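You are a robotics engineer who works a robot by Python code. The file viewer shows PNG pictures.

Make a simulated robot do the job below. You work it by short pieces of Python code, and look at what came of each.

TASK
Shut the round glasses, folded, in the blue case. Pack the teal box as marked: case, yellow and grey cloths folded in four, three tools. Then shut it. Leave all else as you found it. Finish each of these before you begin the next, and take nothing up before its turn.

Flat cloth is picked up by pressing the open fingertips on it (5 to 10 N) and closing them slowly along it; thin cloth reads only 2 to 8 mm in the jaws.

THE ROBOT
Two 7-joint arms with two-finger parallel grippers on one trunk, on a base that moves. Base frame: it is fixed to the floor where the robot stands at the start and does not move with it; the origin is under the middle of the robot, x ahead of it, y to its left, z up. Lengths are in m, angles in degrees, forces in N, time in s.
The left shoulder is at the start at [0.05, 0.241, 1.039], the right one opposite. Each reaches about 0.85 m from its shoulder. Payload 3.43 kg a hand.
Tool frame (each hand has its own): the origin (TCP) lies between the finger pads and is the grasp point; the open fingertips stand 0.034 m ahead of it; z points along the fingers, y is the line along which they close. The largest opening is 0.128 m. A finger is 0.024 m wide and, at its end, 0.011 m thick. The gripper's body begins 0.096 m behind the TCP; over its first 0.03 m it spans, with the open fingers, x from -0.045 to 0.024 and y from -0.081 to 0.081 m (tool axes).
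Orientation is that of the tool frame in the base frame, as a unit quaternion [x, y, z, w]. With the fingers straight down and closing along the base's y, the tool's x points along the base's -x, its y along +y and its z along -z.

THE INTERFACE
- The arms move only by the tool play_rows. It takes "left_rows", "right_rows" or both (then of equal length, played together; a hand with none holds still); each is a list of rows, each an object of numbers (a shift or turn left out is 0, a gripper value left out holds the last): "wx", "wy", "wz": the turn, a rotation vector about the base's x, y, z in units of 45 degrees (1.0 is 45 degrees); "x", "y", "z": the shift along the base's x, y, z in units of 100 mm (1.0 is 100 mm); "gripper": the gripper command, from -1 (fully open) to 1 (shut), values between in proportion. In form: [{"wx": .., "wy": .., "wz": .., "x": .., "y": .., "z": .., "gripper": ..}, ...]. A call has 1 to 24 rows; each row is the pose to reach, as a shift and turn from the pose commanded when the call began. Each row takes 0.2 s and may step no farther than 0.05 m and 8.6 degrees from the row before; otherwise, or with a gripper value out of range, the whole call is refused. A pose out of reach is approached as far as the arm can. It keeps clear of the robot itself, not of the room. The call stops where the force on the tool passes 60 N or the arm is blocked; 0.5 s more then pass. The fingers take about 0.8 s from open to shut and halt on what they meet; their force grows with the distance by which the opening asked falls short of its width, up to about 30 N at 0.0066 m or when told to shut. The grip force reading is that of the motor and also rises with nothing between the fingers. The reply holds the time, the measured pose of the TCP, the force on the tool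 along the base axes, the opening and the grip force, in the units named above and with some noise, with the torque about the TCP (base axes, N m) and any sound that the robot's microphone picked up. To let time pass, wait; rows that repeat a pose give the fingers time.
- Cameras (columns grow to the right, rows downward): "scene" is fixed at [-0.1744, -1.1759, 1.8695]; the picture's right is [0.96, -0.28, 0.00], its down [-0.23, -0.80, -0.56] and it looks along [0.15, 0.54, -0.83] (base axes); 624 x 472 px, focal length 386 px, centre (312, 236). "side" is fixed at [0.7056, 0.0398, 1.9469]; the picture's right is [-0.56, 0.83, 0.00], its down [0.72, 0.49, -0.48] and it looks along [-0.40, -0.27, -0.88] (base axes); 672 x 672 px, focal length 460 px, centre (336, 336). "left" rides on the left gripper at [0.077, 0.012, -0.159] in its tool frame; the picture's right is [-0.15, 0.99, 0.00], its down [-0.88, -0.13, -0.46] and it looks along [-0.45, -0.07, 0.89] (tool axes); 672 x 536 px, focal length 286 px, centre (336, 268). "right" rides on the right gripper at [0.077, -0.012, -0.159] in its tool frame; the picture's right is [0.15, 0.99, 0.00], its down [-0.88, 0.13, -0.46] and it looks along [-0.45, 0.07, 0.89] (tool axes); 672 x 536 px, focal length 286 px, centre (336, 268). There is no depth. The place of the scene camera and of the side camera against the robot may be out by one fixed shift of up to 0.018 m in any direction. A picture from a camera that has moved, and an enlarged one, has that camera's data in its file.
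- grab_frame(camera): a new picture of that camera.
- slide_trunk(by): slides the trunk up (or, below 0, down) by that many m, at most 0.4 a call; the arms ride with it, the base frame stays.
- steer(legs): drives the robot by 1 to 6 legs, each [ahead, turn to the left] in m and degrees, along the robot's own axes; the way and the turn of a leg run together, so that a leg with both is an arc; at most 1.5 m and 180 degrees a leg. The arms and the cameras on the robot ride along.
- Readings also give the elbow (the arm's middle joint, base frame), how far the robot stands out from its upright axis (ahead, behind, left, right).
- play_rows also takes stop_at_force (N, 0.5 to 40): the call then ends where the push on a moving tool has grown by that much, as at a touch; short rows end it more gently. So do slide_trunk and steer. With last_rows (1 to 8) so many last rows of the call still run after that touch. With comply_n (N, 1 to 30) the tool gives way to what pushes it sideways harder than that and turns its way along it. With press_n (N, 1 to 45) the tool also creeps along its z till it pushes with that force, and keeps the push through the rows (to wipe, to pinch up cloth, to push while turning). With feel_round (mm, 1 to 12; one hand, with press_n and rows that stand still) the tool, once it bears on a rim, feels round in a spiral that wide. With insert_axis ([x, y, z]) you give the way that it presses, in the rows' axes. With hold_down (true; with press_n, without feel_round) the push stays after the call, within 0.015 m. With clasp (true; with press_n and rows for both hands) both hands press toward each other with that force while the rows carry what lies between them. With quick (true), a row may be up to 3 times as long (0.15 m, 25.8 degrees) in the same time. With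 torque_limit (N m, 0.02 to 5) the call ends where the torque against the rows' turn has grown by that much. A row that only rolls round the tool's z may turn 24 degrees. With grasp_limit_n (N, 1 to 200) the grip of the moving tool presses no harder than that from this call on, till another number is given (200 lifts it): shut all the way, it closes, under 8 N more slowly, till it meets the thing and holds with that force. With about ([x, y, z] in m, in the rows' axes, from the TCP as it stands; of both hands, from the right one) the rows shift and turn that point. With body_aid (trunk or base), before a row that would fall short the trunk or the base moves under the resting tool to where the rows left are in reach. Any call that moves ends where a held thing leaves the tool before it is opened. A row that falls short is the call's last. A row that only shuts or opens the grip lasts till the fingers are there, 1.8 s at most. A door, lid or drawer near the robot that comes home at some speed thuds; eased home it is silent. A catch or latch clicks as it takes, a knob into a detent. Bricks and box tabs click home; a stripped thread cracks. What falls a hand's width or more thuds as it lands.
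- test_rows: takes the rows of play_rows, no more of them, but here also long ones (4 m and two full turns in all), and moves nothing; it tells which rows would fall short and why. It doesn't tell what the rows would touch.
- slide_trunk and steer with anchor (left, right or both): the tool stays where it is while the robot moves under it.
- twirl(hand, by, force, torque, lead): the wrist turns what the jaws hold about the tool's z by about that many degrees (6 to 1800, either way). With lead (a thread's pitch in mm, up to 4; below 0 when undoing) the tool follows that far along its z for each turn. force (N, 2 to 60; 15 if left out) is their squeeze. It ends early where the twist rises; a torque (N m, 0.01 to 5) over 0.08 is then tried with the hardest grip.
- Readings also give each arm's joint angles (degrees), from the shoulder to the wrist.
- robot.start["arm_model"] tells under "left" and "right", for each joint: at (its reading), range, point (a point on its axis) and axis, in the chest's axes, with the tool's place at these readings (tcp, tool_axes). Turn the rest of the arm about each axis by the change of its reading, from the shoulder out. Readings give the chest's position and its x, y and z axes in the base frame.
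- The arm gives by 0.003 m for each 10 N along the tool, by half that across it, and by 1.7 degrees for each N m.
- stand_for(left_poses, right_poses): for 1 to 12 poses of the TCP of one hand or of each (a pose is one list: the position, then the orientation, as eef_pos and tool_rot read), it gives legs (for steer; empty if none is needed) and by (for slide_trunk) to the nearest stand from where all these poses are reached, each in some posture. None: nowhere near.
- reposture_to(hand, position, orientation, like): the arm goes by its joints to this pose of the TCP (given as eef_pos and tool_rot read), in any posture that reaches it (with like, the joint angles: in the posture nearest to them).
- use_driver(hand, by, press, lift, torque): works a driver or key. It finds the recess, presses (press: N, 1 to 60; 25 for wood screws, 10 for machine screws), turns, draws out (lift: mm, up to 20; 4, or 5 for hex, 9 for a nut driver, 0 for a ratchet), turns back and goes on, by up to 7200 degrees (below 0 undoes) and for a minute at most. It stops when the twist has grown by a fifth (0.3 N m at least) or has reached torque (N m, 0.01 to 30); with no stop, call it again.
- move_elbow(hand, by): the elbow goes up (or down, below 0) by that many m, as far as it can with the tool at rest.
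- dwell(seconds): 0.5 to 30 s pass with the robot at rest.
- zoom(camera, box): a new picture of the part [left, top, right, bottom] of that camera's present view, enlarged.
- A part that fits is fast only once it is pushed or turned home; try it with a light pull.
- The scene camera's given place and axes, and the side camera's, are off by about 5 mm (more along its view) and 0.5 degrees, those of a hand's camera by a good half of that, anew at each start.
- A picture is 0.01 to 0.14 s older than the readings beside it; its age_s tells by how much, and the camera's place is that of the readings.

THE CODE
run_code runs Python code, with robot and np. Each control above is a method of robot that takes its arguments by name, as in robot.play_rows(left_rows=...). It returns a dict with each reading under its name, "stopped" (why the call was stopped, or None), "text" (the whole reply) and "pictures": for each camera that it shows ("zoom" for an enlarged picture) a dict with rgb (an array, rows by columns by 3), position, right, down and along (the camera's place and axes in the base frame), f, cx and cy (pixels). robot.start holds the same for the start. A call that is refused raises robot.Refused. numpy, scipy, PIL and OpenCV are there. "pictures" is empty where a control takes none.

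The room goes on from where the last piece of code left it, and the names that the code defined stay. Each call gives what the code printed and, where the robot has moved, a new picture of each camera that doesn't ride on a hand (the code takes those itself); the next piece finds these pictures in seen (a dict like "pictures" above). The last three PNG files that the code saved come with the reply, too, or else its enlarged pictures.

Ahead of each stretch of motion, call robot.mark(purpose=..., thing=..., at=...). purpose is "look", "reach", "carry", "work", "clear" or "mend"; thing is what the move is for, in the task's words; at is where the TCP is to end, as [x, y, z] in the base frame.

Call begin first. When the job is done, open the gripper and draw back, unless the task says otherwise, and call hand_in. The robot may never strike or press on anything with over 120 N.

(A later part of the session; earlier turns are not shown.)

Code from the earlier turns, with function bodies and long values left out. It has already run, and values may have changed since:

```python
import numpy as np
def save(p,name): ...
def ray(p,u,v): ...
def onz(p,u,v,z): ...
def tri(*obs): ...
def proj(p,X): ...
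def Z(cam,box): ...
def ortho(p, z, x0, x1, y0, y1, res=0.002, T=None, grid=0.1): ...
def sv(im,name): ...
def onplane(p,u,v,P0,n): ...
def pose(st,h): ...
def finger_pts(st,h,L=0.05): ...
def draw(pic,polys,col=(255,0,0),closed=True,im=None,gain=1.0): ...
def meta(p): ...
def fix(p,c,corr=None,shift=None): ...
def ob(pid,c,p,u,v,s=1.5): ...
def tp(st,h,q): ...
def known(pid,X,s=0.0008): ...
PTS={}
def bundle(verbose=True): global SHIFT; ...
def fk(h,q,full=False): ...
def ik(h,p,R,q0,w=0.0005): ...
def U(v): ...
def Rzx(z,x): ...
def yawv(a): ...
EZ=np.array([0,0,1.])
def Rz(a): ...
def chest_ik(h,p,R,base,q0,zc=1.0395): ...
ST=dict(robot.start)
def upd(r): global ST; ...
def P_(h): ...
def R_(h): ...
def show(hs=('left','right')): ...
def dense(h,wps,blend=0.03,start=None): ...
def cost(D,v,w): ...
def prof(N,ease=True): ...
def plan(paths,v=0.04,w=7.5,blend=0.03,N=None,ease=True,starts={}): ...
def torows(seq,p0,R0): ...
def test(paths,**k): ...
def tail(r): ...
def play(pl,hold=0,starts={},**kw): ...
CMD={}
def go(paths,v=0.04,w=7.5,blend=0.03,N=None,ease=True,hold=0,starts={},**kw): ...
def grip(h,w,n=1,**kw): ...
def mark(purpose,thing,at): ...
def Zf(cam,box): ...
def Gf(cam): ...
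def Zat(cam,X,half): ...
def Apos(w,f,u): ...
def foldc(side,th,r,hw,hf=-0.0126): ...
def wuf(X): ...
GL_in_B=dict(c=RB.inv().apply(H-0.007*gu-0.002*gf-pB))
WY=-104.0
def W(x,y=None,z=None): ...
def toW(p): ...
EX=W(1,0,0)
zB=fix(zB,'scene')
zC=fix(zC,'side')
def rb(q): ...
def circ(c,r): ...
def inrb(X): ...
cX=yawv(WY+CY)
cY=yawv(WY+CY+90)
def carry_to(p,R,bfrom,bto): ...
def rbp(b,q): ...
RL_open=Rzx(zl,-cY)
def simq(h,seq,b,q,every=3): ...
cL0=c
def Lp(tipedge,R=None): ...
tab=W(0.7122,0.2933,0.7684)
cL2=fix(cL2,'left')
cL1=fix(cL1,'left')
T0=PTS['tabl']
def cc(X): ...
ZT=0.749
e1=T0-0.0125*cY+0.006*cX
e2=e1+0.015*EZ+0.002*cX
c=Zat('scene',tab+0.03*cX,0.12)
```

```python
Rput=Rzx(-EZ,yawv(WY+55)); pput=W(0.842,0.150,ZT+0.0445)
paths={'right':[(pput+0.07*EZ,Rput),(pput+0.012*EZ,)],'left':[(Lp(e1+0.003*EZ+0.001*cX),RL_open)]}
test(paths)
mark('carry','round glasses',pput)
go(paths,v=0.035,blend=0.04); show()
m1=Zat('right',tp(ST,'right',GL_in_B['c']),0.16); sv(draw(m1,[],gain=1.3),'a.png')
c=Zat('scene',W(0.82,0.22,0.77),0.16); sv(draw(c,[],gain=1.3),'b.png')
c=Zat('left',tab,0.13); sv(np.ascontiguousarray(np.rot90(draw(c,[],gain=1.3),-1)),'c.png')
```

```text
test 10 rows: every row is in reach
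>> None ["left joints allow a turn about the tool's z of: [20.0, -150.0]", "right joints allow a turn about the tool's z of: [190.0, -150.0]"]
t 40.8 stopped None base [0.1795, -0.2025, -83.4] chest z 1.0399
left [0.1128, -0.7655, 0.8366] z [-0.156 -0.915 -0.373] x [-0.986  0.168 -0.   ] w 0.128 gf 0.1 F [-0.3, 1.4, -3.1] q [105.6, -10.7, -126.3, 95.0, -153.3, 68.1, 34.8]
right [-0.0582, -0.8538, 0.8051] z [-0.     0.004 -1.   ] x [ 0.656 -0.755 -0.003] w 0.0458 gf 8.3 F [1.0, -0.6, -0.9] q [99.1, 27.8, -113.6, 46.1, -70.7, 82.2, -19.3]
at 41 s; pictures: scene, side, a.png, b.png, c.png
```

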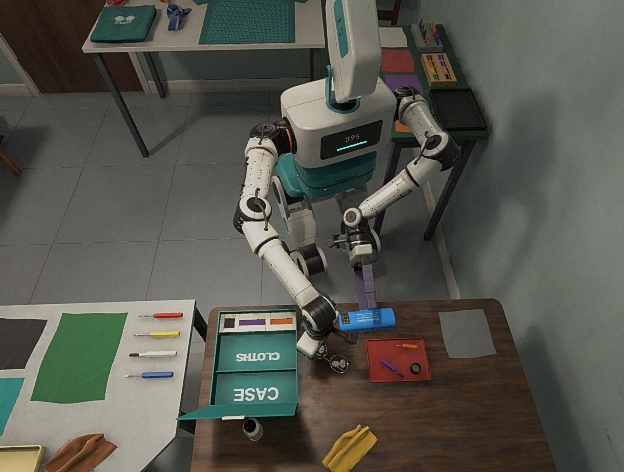

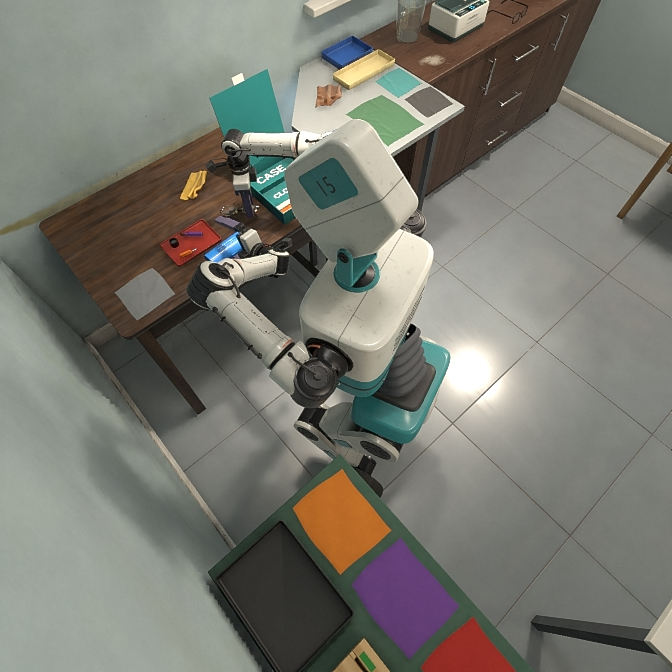

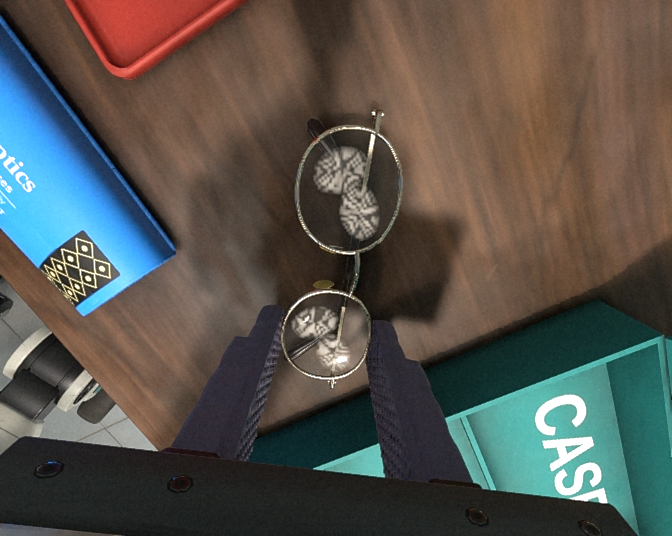

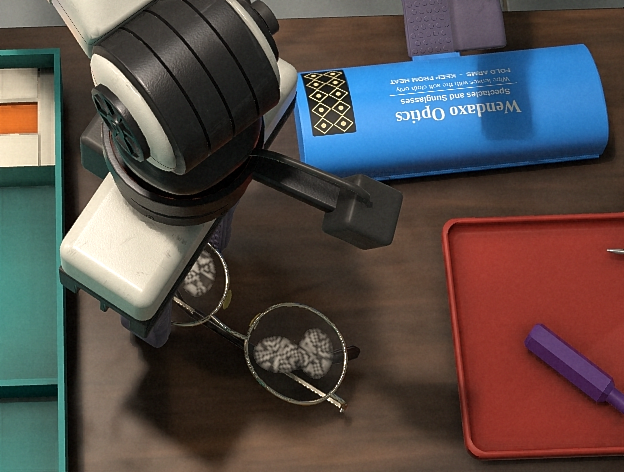

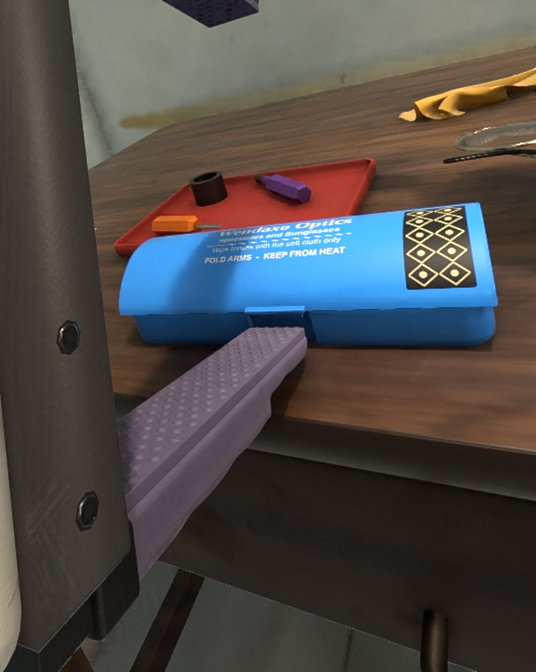

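```python
pics=dict(r=m1,s=Zat('scene',W(0.76,0.29,0.77),0.10),l=c)
go({'right':[(pput,Rput)]},v=0.005)
mark('clear','round glasses',pput+0.04*EZ)
grip('right',0.066,1); show(['right'])
m2=Zat('right',pput+W(0.02,0.03,-0.03),0.16); sv(draw(m2,[],gain=1.3),'a.png')
sv(draw(pics['s'],[],gain=1.2),'b.png')
```

```text
t 42.5 stopped None base [0.1795, -0.2025, -83.4] chest z 1.0399
right [-0.058, -0.8527, 0.7935] z [-0.003 -0.003 -1.   ] x [ 0.656 -0.755 -0.   ] w 0.0659 gf 0.0 F [-0.2, -0.7, 0.5] q [98.3, 28.5, -113.8, 47.8, -71.4, 80.4, -18.4]
at 43 s; pictures: scene, side, a.png, b.png
```

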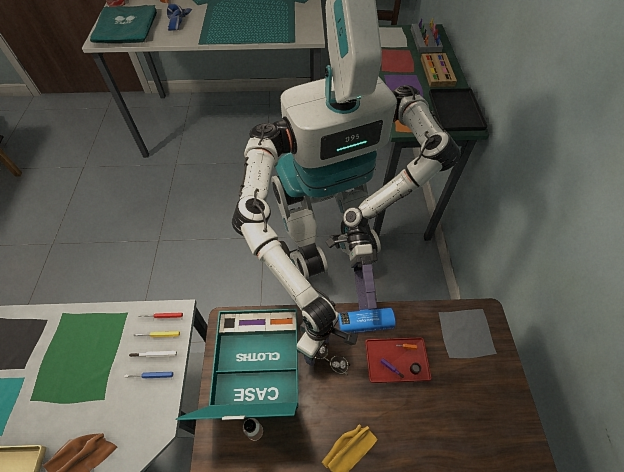

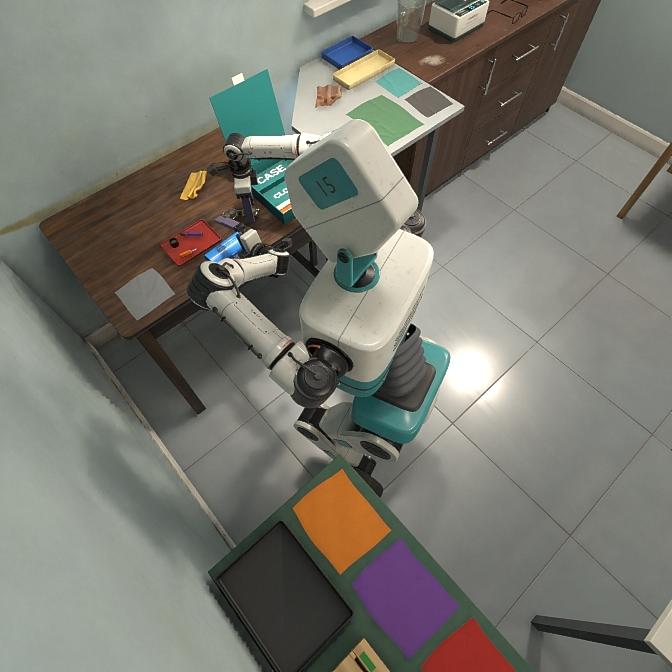

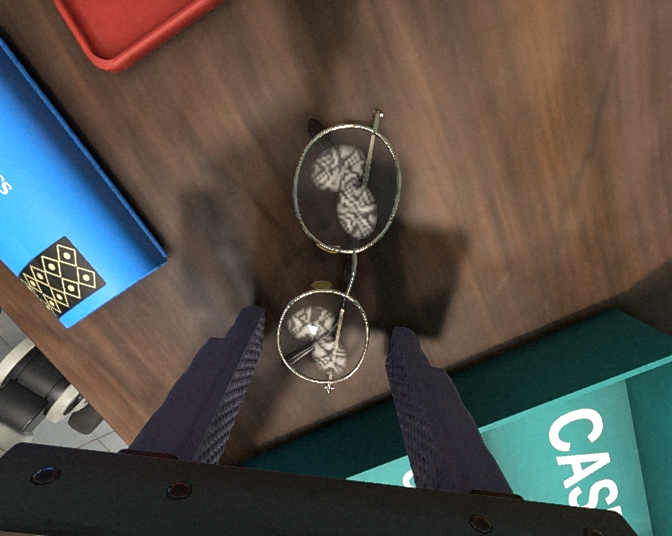

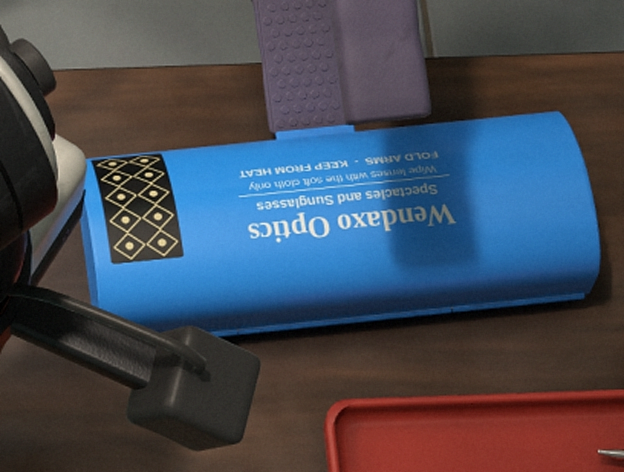

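```python
zs=0.7698
print('right cam',[toW(onz(m2,*uv,zs)).round(4) for uv in [(167,260),(67,327),(0,38)]])
print('m1',[toW(onz(m1,*uv,zs)).round(4) for uv in [(176,251),(81,316),(0,22)]])
s=pics['s']; print('scene',[toW(onz(s,*uv,zs)).round(4) for uv in [(559,112),(83,159),(590,288),(275,133),(354,125)]])
l=pics['l']; print('left',[toW(onz(l,v,536-u,zs)).round(4) for u,v in [(119,314),(497,305),(246,311),(305,310)]])
print('label', toW(tri((m2,65,236),(s,184,257),(l,207,536-402))[0]), toW(tri((m2,105,284),(s,111,263),(l,206,536-461))[0]))
print(toW(PTS['lab_bl']),toW(PTS['lab_br']))
```

```text
right cam [array([0.7952, 0.2191, 0.7698]), array([0.7315, 0.2148, 0.7698]), array([0.7898, 0.3103, 0.7698])]
m1 [array([0.7959, 0.2198, 0.7698]), array([0.7304, 0.2149, 0.7698]), array([0.7876, 0.3207, 0.7698])]
scene [array([0.7204, 0.3756, 0.7698]), array([0.731 , 0.2183, 0.7698]), array([0.7805, 0.3765, 0.7698]), array([0.7243, 0.2818, 0.7698]), array([0.7224, 0.3079, 0.7698])]
left [array([0.7205, 0.3751, 0.7698]), array([0.7321, 0.2155, 0.7698]), array([0.7254, 0.3081, 0.7698]), array([0.7269, 0.2823, 0.7698])]
label [0.7733 0.246  0.7897] [0.7737 0.2235 0.788 ]
[0.7626 0.2455 0.7884] [0.7644 0.2239 0.7886]
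at 43 s; pictures: none, as the robot has not moved
```

```python
CY=3.9; cX=yawv(WY+CY); cY=yawv(WY+CY+90)
FR=W(0.7315,0.2155,0)
def cpt(x,y,z): return FR+x*cX+y*cY+z*EZ   # case coordinates from the lid's front right corner
b=np.radians(28); zh=cY*np.sin(b)-EZ*np.cos(b); Rh=Rzx(zh,cY)
tiph=cpt(0.0315,0.036,ZT+0.002+0.012*np.sin(b)); ph=tiph-0.034*zh
paths={'right':[(pput+0.055*EZ,Rput,0.070),(ph-0.055*zh,Rh,0.088),(ph,)]}
test(paths,blend=0.025)
mark('reach','blue case',ph)
paths={'right':[(pput+0.055*EZ,Rput,0.070),(ph-0.06*zh,Rh,0.088),(ph-0.012*zh,)]}
go(paths,v=0.03,blend=0.025); show()
m2=Zat('right',cpt(0.03,0.05,0.77),0.12); sv(draw(m2,finger_pts(ST,'right'),gain=1.3),'a.png')
c=Zat('left',cpt(0.0,0.06,0.77),0.14); sv(np.ascontiguousarray(np.rot90(draw(c,[],gain=1.3),-1)),'c.png')
```

```text
test 10 rows: every row is in reach
t 45.0 stopped None base [0.1795, -0.2025, -83.5] chest z 1.0394
left [0.1128, -0.7655, 0.8368] z [-0.156 -0.916 -0.371] x [-0.986  0.168 -0.001] w 0.128 gf 0.1 F [-1.6, 1.2, -2.7] q [105.7, -10.7, -126.2, 95.0, -153.2, 68.1, 34.7]
right [0.0408, -0.7954, 0.7976] z [ 0.468 -0.079 -0.88 ] x [ 0.866 -0.157  0.474] w 0.088 gf 0.0 F [2.1, -0.5, 0.6] q [93.9, 45.7, -102.6, 77.7, -63.7, 61.2, -49.2]
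at 45 s; pictures: scene, side, a.png, c.png
```

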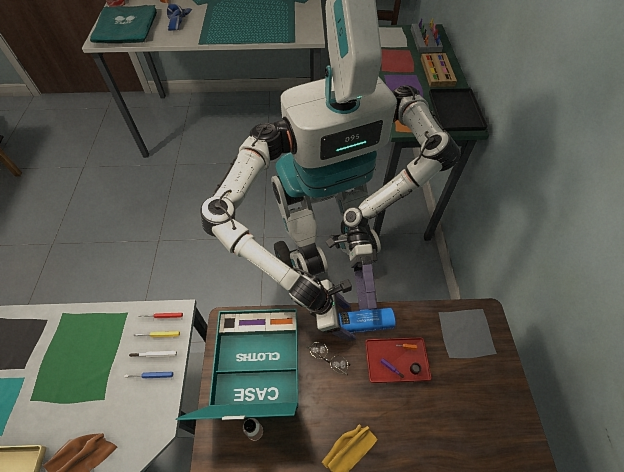

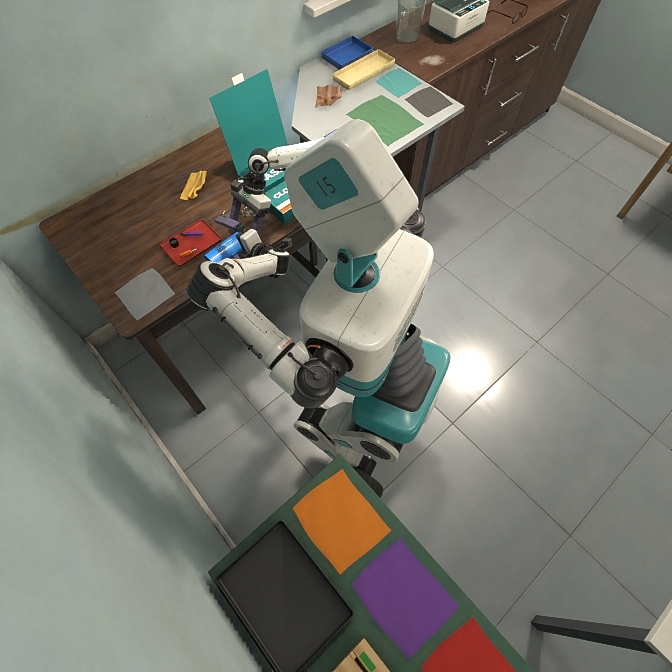

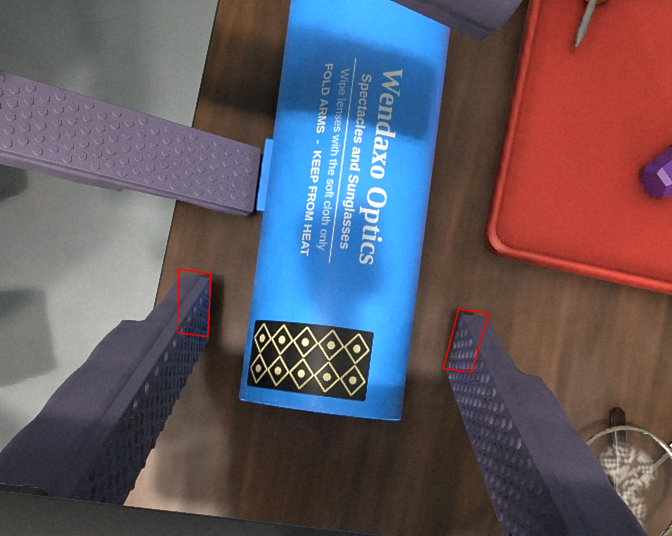

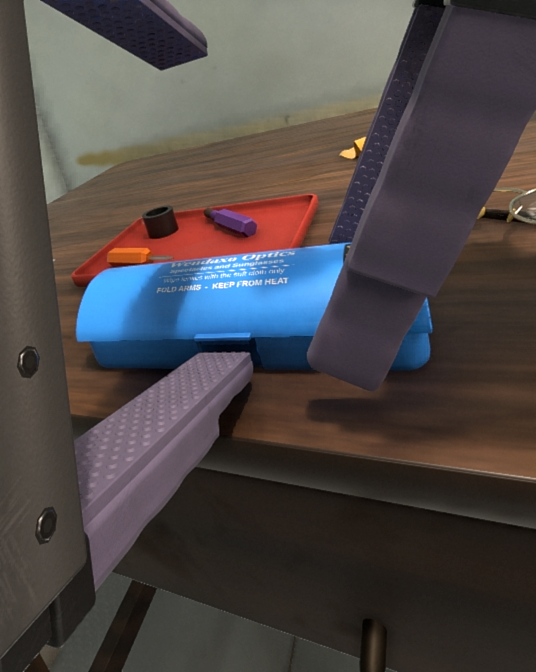

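```python
def ccs(X): d=X-FR; return np.array([d@cX,d@cY,X[2]]).round(4)
print([ccs(onz(m2,*uv,zs)) for uv in [(240,400),(401,421),(259,210),(266,140),(289,10),(448,35)]])
print('left edge',ccs(tp(ST,'left',[0,.064,.034])))
go({'right':[(ph,Rh,0.080)]},v=0.007)
mark('work','blue case',ph)
grip('right',0.0,1,grasp_limit_n=9); show()
m2=Zat('right',cpt(0.03,0.05,0.77),0.09); sv(draw(m2,[],gain=1.3),'a.png')
c=Zat('left',cpt(0.0,0.06,0.77),0.14); sv(np.ascontiguousarray(np.rot90(draw(c,[],gain=1.3),-1)),'c.png')
```

```text
[array([ 0.0026, -0.0011,  0.7698]), array([ 0.0605, -0.0012,  0.7698]), array([0.0003, 0.0666, 0.7698]), array([-0.0006,  0.0918,  0.7698]), array([0.0013, 0.1396, 0.7698]), array([0.0595, 0.1405, 0.7698])]
left edge [-0.0028  0.0802  0.7648]
t 48.7 stopped None base [0.1795, -0.2025, -83.4] chest z 1.0405
left [0.1128, -0.7655, 0.8368] z [-0.156 -0.915 -0.373] x [-0.986  0.168 -0.   ] w 0.128 gf 0.1 F [-2.0, 0.7, -2.8] q [105.5, -10.7, -126.3, 94.9, -153.4, 68.1, 34.8]
right [0.0451, -0.7956, 0.7871] z [ 0.458 -0.085 -0.885] x [ 0.871 -0.153  0.466] w 0.0576 gf 7.2 F [1.8, 0.0, 1.4] q [94.0, 44.8, -104.8, 77.9, -63.7, 59.0, -49.1]
at 49 s; pictures: scene, side, a.png, c.png
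```

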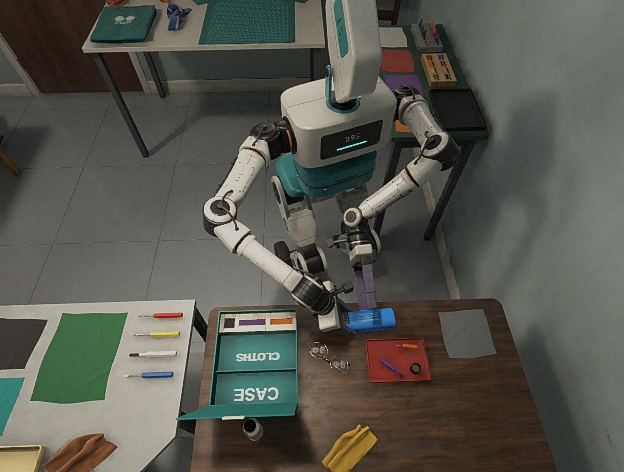

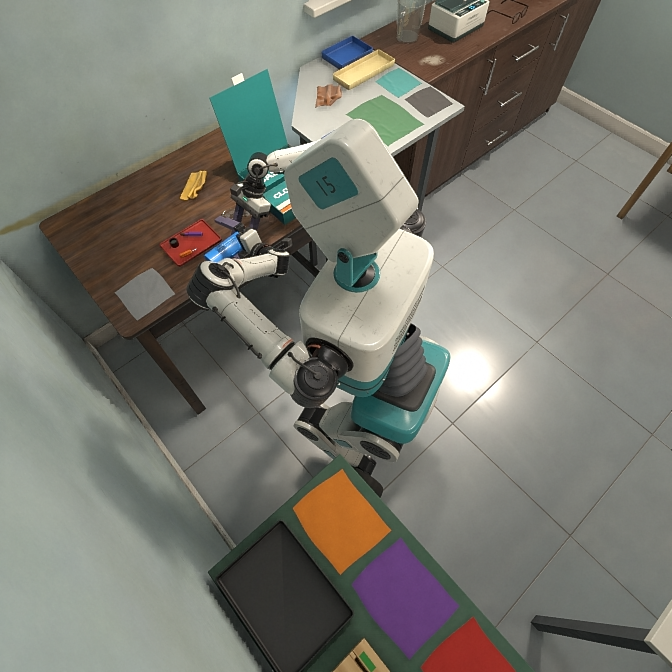

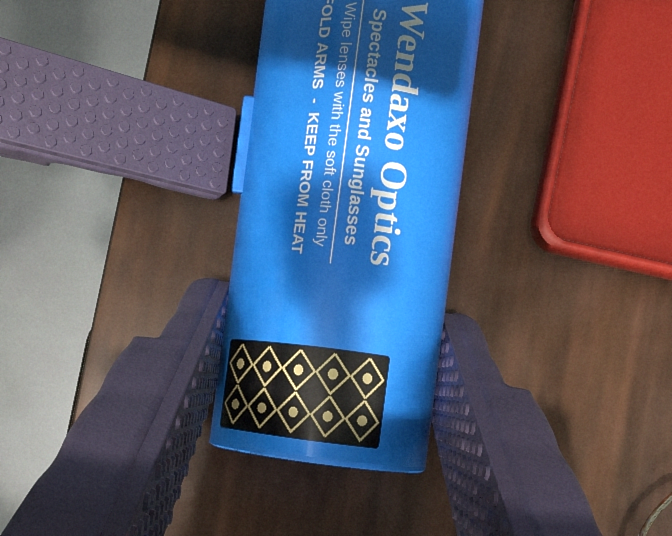

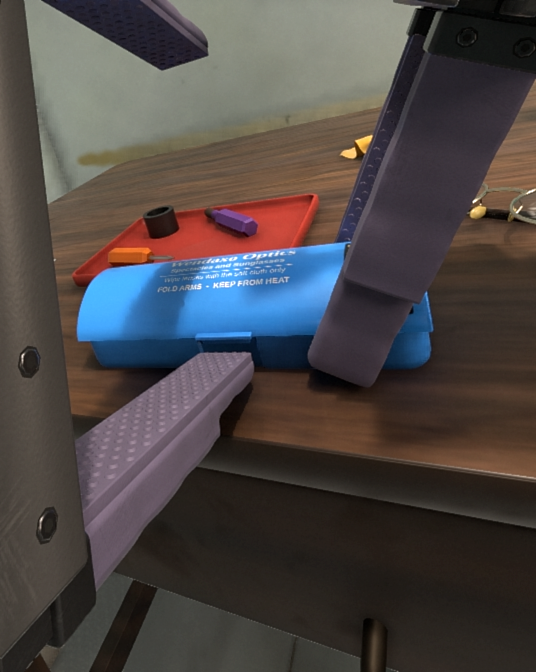

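```python
e3=cpt(0.004,0.0805,0.7635); e4=cpt(0.0045,0.0805,0.780)
mark('work','blue case',Lp(e4))
r=go({'left':[(Lp(e3),RL_open),(Lp(e4),)]},v=0.004,blend=0.002); show(); print(tail(r))
m2=Zat('right',cpt(0.03,0.05,0.77),0.09); sv(draw(m2,[],gain=1.3),'a.png')
c=Zat('left',cpt(0.0,0.06,0.77),0.14); sv(np.ascontiguousarray(np.rot90(draw(c,[],gain=1.3),-1)),'c.png')
```

```text
t 50.6 stopped None base [0.1795, -0.2025, -83.4] chest z 1.0405
left [0.1121, -0.7719, 0.8512] z [-0.158 -0.913 -0.376] x [-0.985  0.171  0.   ] w 0.128 gf 0.1 F [-2.2, 3.0, -8.1] q [107.0, -9.9, -125.0, 94.5, -151.6, 66.6, 32.8]
right [0.0456, -0.7964, 0.7901] z [ 0.464 -0.087 -0.882] x [ 0.868 -0.157  0.472] w 0.0579 gf 7.2 F [2.1, -0.1, 4.6] q [94.1, 44.9, -104.5, 77.9, -63.4, 58.9, -49.1]
["left joints allow a turn about the tool's z of: [30.0, -160.0]"]
at 51 s; pictures: scene, side, a.png, c.png
```

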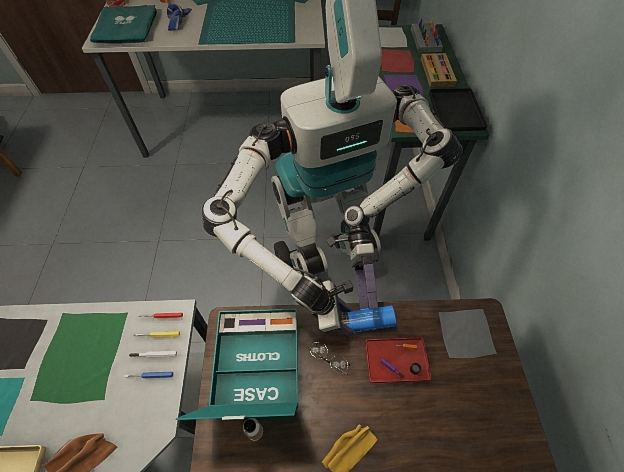

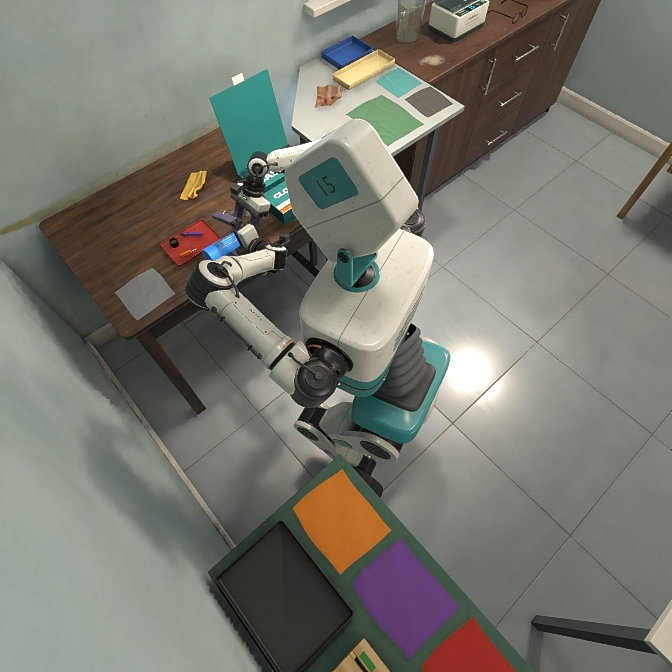

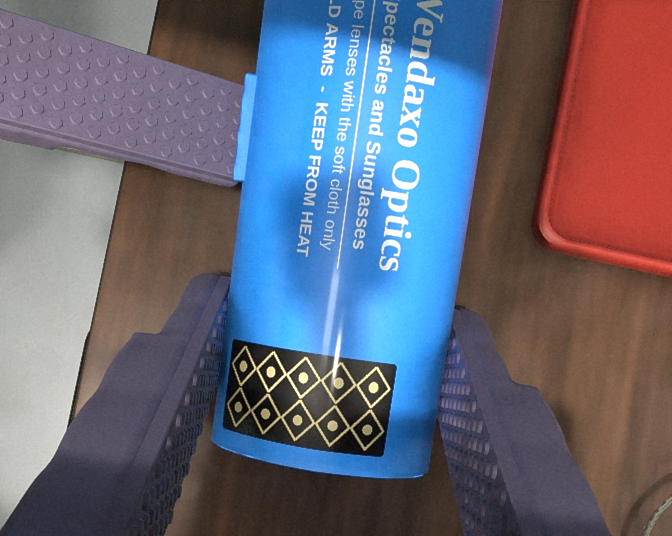

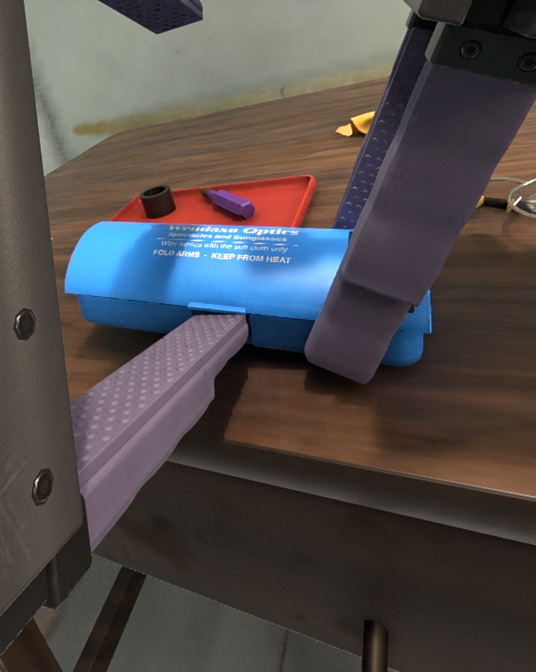

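```python
b=np.radians(24); tl=np.radians(12)
nn=cX*np.cos(tl)+EZ*np.sin(tl); dn=cX*np.sin(tl)-EZ*np.cos(tl)
zh2=dn*np.cos(b)+cY*np.sin(b); Rh2=Rzx(zh2,cY); xh2=Rh2.as_matrix()[:,0]
corner=cpt(0.0035,0.038,ZT+0.0042)
tip2=corner+0.0295*nn+0.012*xh2; ph2=tip2-0.034*zh2
print(ccs(tip2),ccs(corner+0.024*xh2),ccs(corner+0.059*nn))
paths={'right':[(ph2-0.002*zh2,Rh2,0.070)],'left':[(Lp(cpt(0.002,0.0805,0.7635)),RL_open)]}
test(paths)
mark('mend','blue case',ph2)
go({'left':[(Lp(cpt(0.002,0.0805,0.7635)),RL_open)],'right':[(ph,Rh,0.070)]},N=4)
go({'right':[(ph2-0.002*zh2,Rh2,0.070)]},w=4); show()
m2=Zat('right',cpt(0.03,0.05,0.77),0.09); sv(draw(m2,[],gain=1.3),'a.png')
c=Zat('left',cpt(0.0,0.06,0.77),0.14); sv(np.ascontiguousarray(np.rot90(draw(c,[],gain=1.3),-1)),'c.png')
```

```text
[0.0313 0.049  0.7641] [0.0015 0.0599 0.7627] [0.0612 0.038  0.7655]
test 3 rows: every row is in reach
>> None ["left joints allow a turn about the tool's z of: [30.0, -150.0]", "right joints allow a turn about the tool's z of: [240.0, -120.0]"]
t 54.3 stopped None base [0.1796, -0.2026, -83.4] chest z 1.0404
left [0.1124, -0.7708, 0.8364] z [-0.157 -0.915 -0.371] x [-0.986  0.17  -0.002] w 0.128 gf 0.0 F [-2.7, 1.5, -2.2] q [105.0, -10.6, -126.2, 93.7, -153.6, 67.4, 34.0]
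right [0.0626, -0.79, 0.7943] z [ 0.361 -0.246 -0.899] x [ 0.917 -0.079  0.39 ] w 0.0701 gf 0.2 F [-0.5, 0.8, 2.6] q [99.5, 45.4, -109.9, 91.0, -80.2, 51.1, -34.0]
at 54 s; pictures: scene, side, a.png, c.png
```

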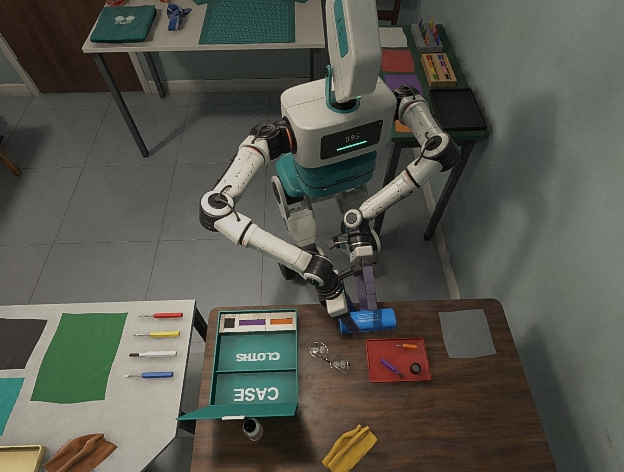

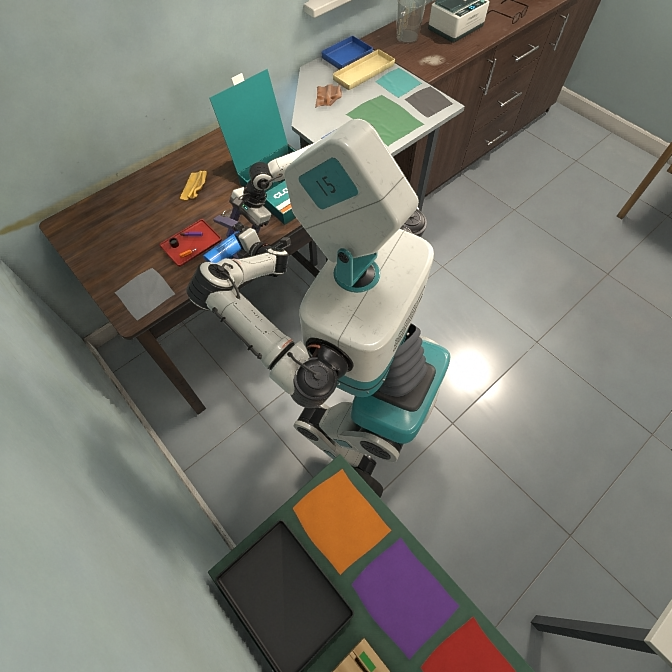

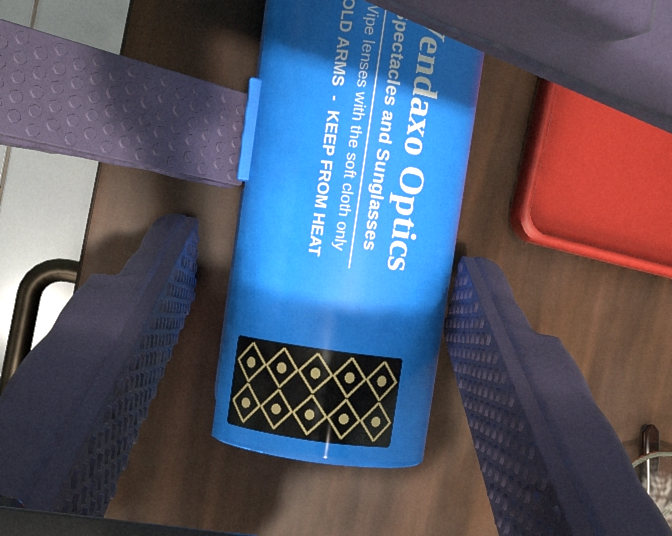

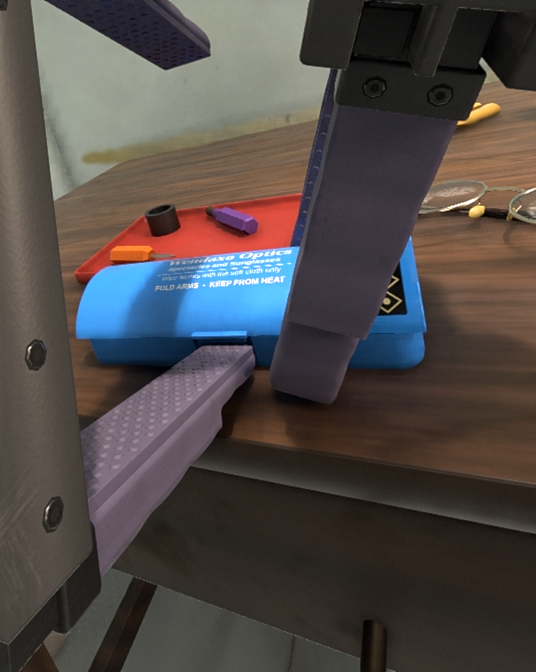

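```python
print([ccs(onz(m2,*uv,zs)) for uv in [(213,437),(423,466),(238,180),(249,78),(262,10),(483,55),(455,290)]])
for s_ in(-1,1): print([ccs(tp(ST,'right',[x,s_*0.035,.034])) for x in(-.012,.012)])
print('left edge',ccs(tp(ST,'left',[0,.064,.034])))
print('corner fr',ccs(tri((m2,213,437),(c,334,536-427))[0]),'tab r',ccs(tri((m2,239,180),(c,334,536-246))[0]))
```

```text
[array([0.0036, 0.0016, 0.7698]), array([ 0.0635, -0.0014,  0.7698]), array([0.0012, 0.0685, 0.7698]), array([0.0005, 0.0943, 0.7698]), array([0.0015, 0.1115, 0.7698]), array([0.0629, 0.1137, 0.7698]), array([0.0651, 0.0491, 0.7698])]
[array([-0.0049,  0.0373,  0.7521]), array([-0.0069,  0.0593,  0.7615])]
[array([0.0637, 0.0377, 0.766 ]), array([0.0617, 0.0597, 0.7753])]
left edge [0.0025 0.0808 0.7644]
corner fr [0.0039 0.0015 0.7673] tab r [0.0012 0.069  0.7704]
at 54 s; pictures: none, as the robot has not moved
```

```python
ph3=ph2+0.001*cX
mark('work','blue case',ph3)
go({'right':[(ph3,Rh2,0.0)]},N=1,hold=3,grasp_limit_n=20); show()
m2=Zat('right',cpt(0.03,0.05,0.77),0.09); sv(draw(m2,[],gain=1.3),'a.png')
c=Zat('left',cpt(0.0,0.06,0.77),0.14); sv(np.ascontiguousarray(np.rot90(draw(c,[],gain=1.3),-1)),'c.png')
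```

```text
t 56.0 stopped None base [0.1795, -0.2025, -83.4] chest z 1.0405
left [0.1123, -0.7707, 0.8366] z [-0.156 -0.916 -0.371] x [-0.986  0.168 -0.001] w 0.128 gf 0.0 F [-2.4, 1.2, -2.4] q [105.0, -10.6, -126.2, 93.7, -153.6, 67.4, 34.1]
right [0.0621, -0.7945, 0.7942] z [ 0.37  -0.268 -0.89 ] x [ 0.913 -0.072  0.402] w 0.0592 gf 17.4 F [0.3, 1.8, 1.7] q [99.2, 45.8, -109.8, 91.1, -81.1, 49.6, -34.0]
at 56 s; pictures: scene, side, a.png, c.png
```

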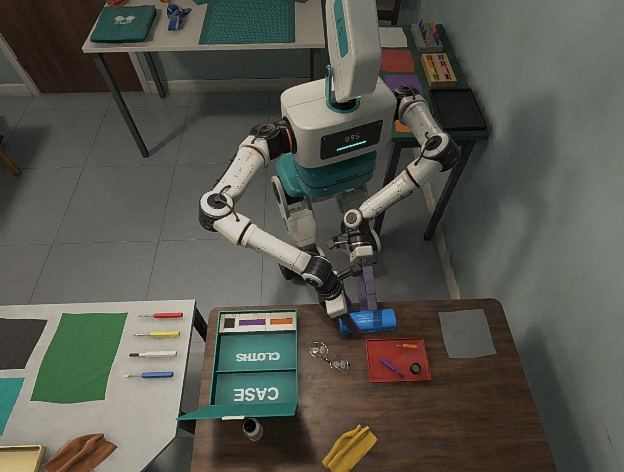

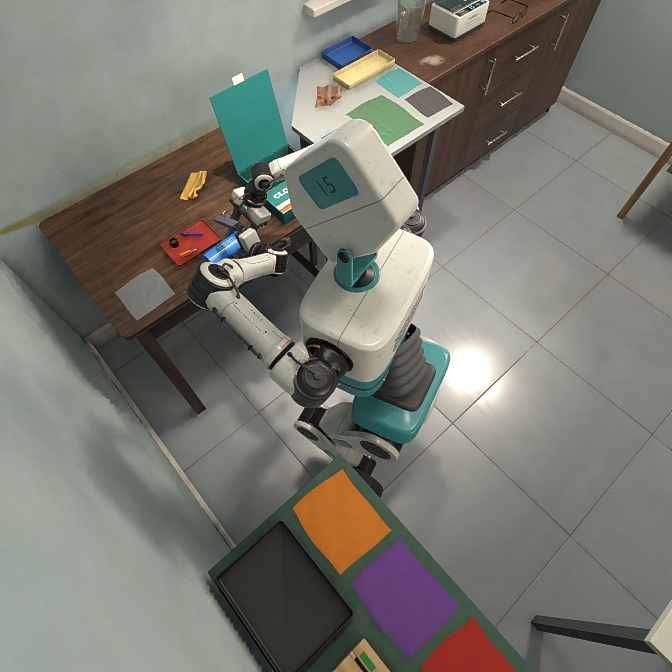

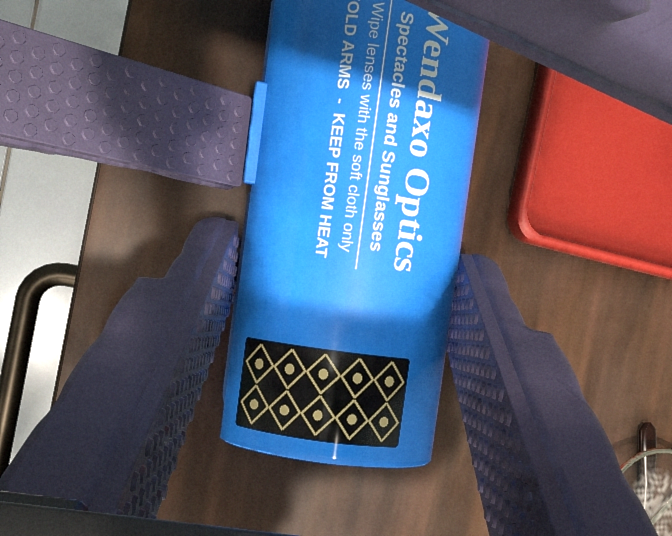

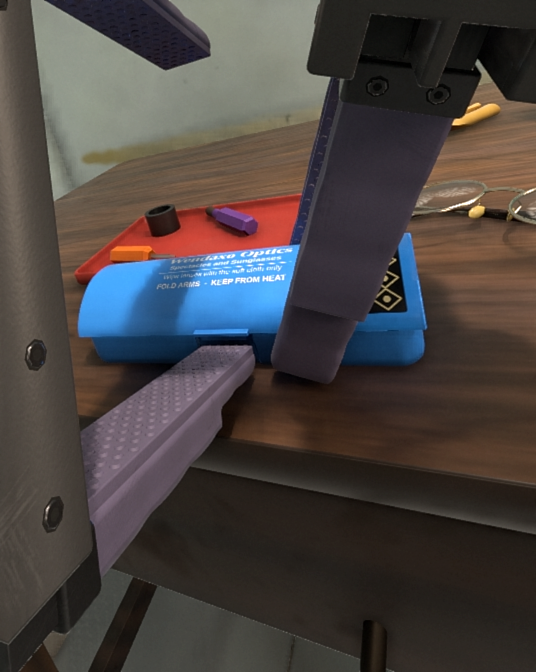

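```python
tr=ccs(tri((m2,245,183),(c,333,536-249))[0]); tl_=ccs(tri((m2,257,82),(c,334,536-195))[0]); print(tr,tl_,[ccs(onz(m2,*uv,0.7705)) for uv in [(245,183),(257,82)]])
xt=(tr[0]+tl_[0])/2; yt=(tr[1]+tl_[1])/2
e3=cpt(xt+0.004,yt,0.7645); e4=cpt(xt+0.0045,yt,0.781)
mark('work','blue case',Lp(e4))
r=go({'left':[(Lp(e3),RL_open),(Lp(e4),)]},v=0.004,blend=0.002); show(); print(tail(r))
m2=Zat('right',cpt(0.03,0.05,0.77),0.09); sv(draw(m2,[],gain=1.3),'a.png')
c=Zat('left',cpt(0.0,0.06,0.77),0.14); sv(np.ascontiguousarray(np.rot90(draw(c,[],gain=1.3),-1)),'c.png')
```

```text
[0.0032 0.0684 0.7695] [0.003  0.0941 0.7696] [array([0.0032, 0.0679, 0.7705]), array([0.003 , 0.0936, 0.7705])]
t 57.6 stopped None base [0.1795, -0.2025, -83.4] chest z 1.0405
left [0.1112, -0.7746, 0.8502] z [-0.148 -0.91  -0.387] x [-0.987  0.161 -0.002] w 0.128 gf 0.1 F [-3.4, 5.7, -11.3] q [106.7, -10.1, -124.5, 93.4, -150.5, 66.3, 31.5]
right [0.0627, -0.7967, 0.7982] z [ 0.378 -0.275 -0.884] x [ 0.908 -0.078  0.412] w 0.0595 gf 18.9 F [-0.1, -2.0, 9.4] q [99.4, 45.9, -109.6, 91.1, -81.1, 49.4, -33.5]
["left joints allow a turn about the tool's z of: [30.0, -160.0]"]
at 58 s; pictures: scene, side, a.png, c.png
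```

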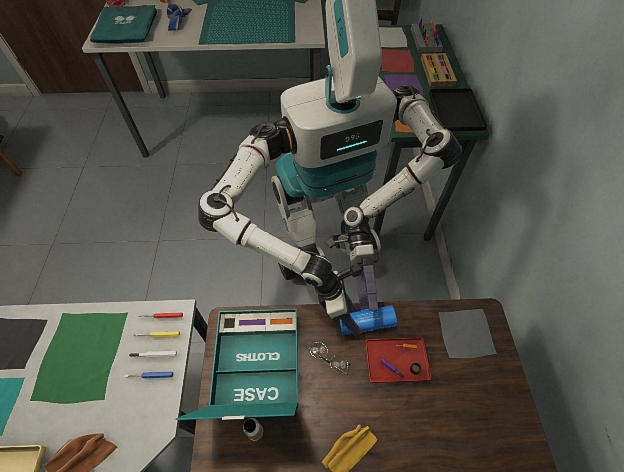

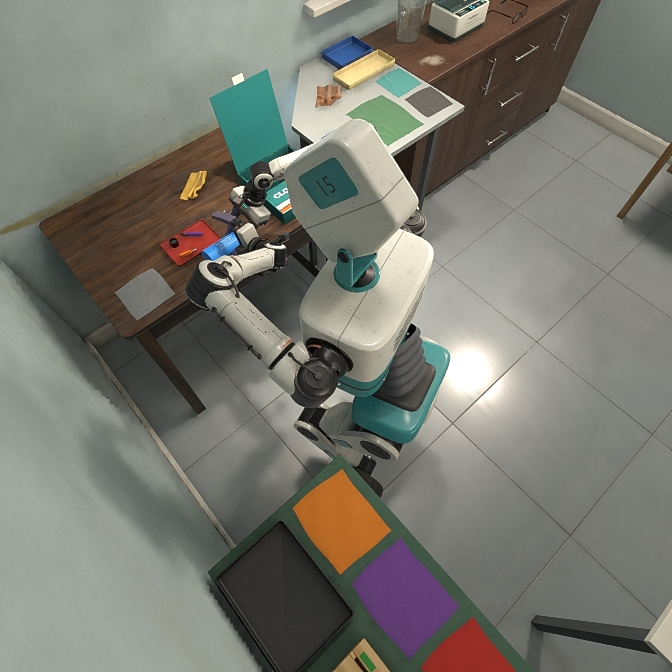

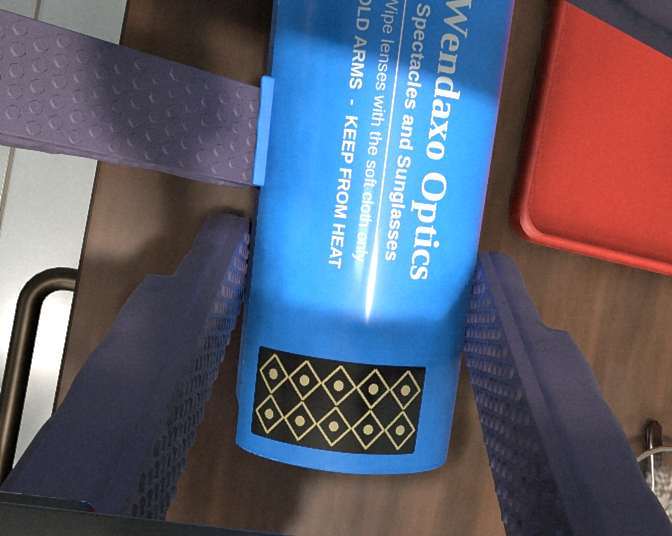

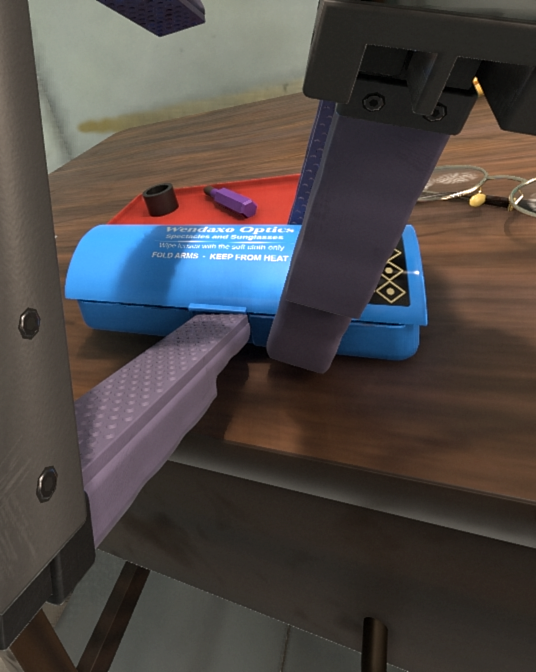

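```python
S_=dict(CMD)
r=go({'left':[(CMD['left'][0]+0.002*EZ-0.0007*cX,CMD['left'][1])],'right':[(CMD['right'][0]-0.006*EZ,CMD['right'][1])]},N=3,hold=1,starts=S_); show(); print(tail(r))
m2=Zat('right',cpt(0.03,0.05,0.77),0.09); sv(draw(m2,[],gain=1.3),'a.png')
c=Zat('left',cpt(0.0,0.06,0.77),0.14); sv(np.ascontiguousarray(np.rot90(draw(c,[],gain=1.3),-1)),'c.png')
```

```text
>> None ["left joints allow a turn about the tool's z of: [30.0, -160.0]", "right joints allow a turn about the tool's z of: [220.0, -130.0]"]
t 59.0 stopped None base [0.1796, -0.2026, -83.4] chest z 1.0405
left [0.1119, -0.775, 0.8544] z [-0.152 -0.914 -0.377] x [-0.987  0.164  0.   ] w 0.128 gf 0.2 F [-3.3, 1.4, -10.6] q [106.9, -9.8, -124.3, 93.7, -151.0, 66.4, 31.8]
right [0.0632, -0.7979, 0.7969] z [ 0.376 -0.267 -0.888] x [ 0.91  -0.076  0.408] w 0.0611 gf 20.6 F [1.4, -1.3, 16.3] q [99.0, 45.4, -109.3, 90.1, -80.3, 49.9, -34.6]
["left joints allow a turn about the tool's z of: [30.0, -160.0]", "right joints allow a turn about the tool's z of: [220.0, -130.0]"]
at 59 s; pictures: scene, side, a.png, c.png
```

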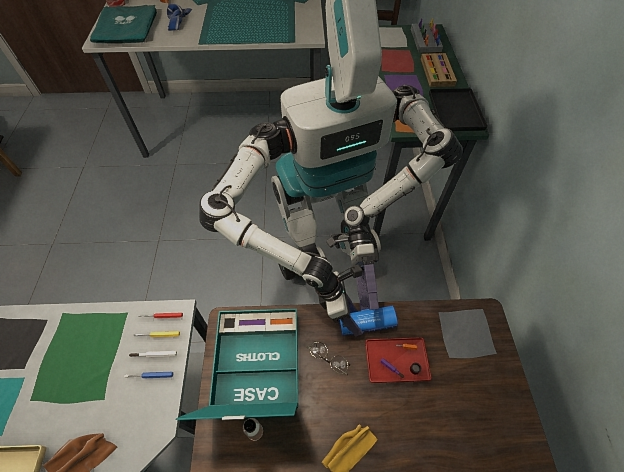

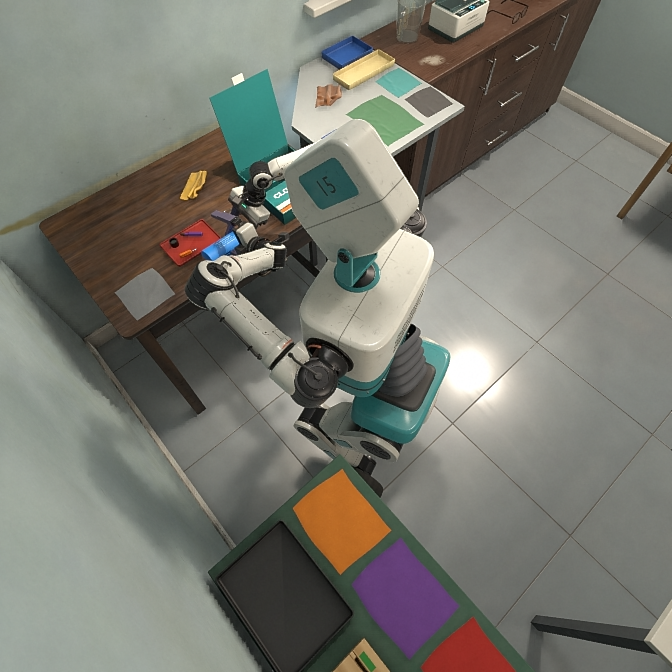

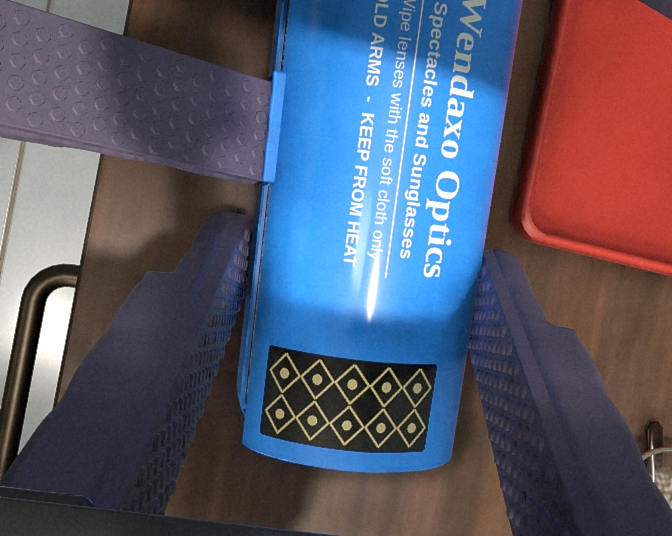

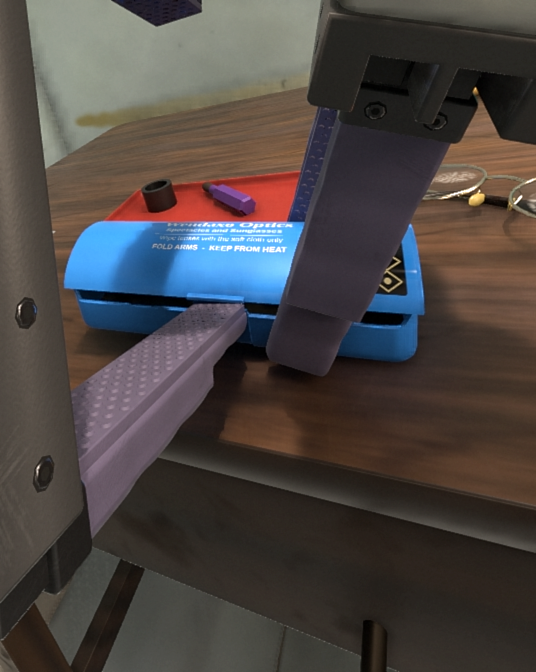

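```python
S_=dict(CMD)
r=go({'right':[(CMD['right'][0]+0.002*EZ,CMD['right'][1],0.0)]},N=1,hold=3,starts=S_,grasp_limit_n=9); show(); print(tail(r))
m2=Zat('right',cpt(0.03,0.05,0.77),0.09); sv(draw(m2,[],gain=1.3),'a.png')
c=Zat('left',cpt(0.0,0.06,0.77),0.14); sv(np.ascontiguousarray(np.rot90(draw(c,[],gain=1.3),-1)),'c.png')
```

```text
t 59.9 stopped None base [0.1795, -0.2025, -83.4] chest z 1.0404
left [0.1124, -0.7751, 0.8549] z [-0.149 -0.913 -0.38 ] x [-0.987  0.161  0.   ] w 0.128 gf 0.0 F [-2.0, 2.5, -8.1] q [107.0, -9.7, -124.3, 93.8, -150.8, 66.5, 31.7]
right [0.0629, -0.7967, 0.7947] z [ 0.372 -0.269 -0.888] x [ 0.912 -0.072  0.404] w 0.0627 gf 9.9 F [0.4, -1.8, 9.8] q [99.0, 45.5, -109.6, 90.6, -81.1, 49.7, -34.1]
["right joints allow a turn about the tool's z of: [220.0, -130.0]"]
at 60 s; pictures: scene, side, a.png, c.png
```

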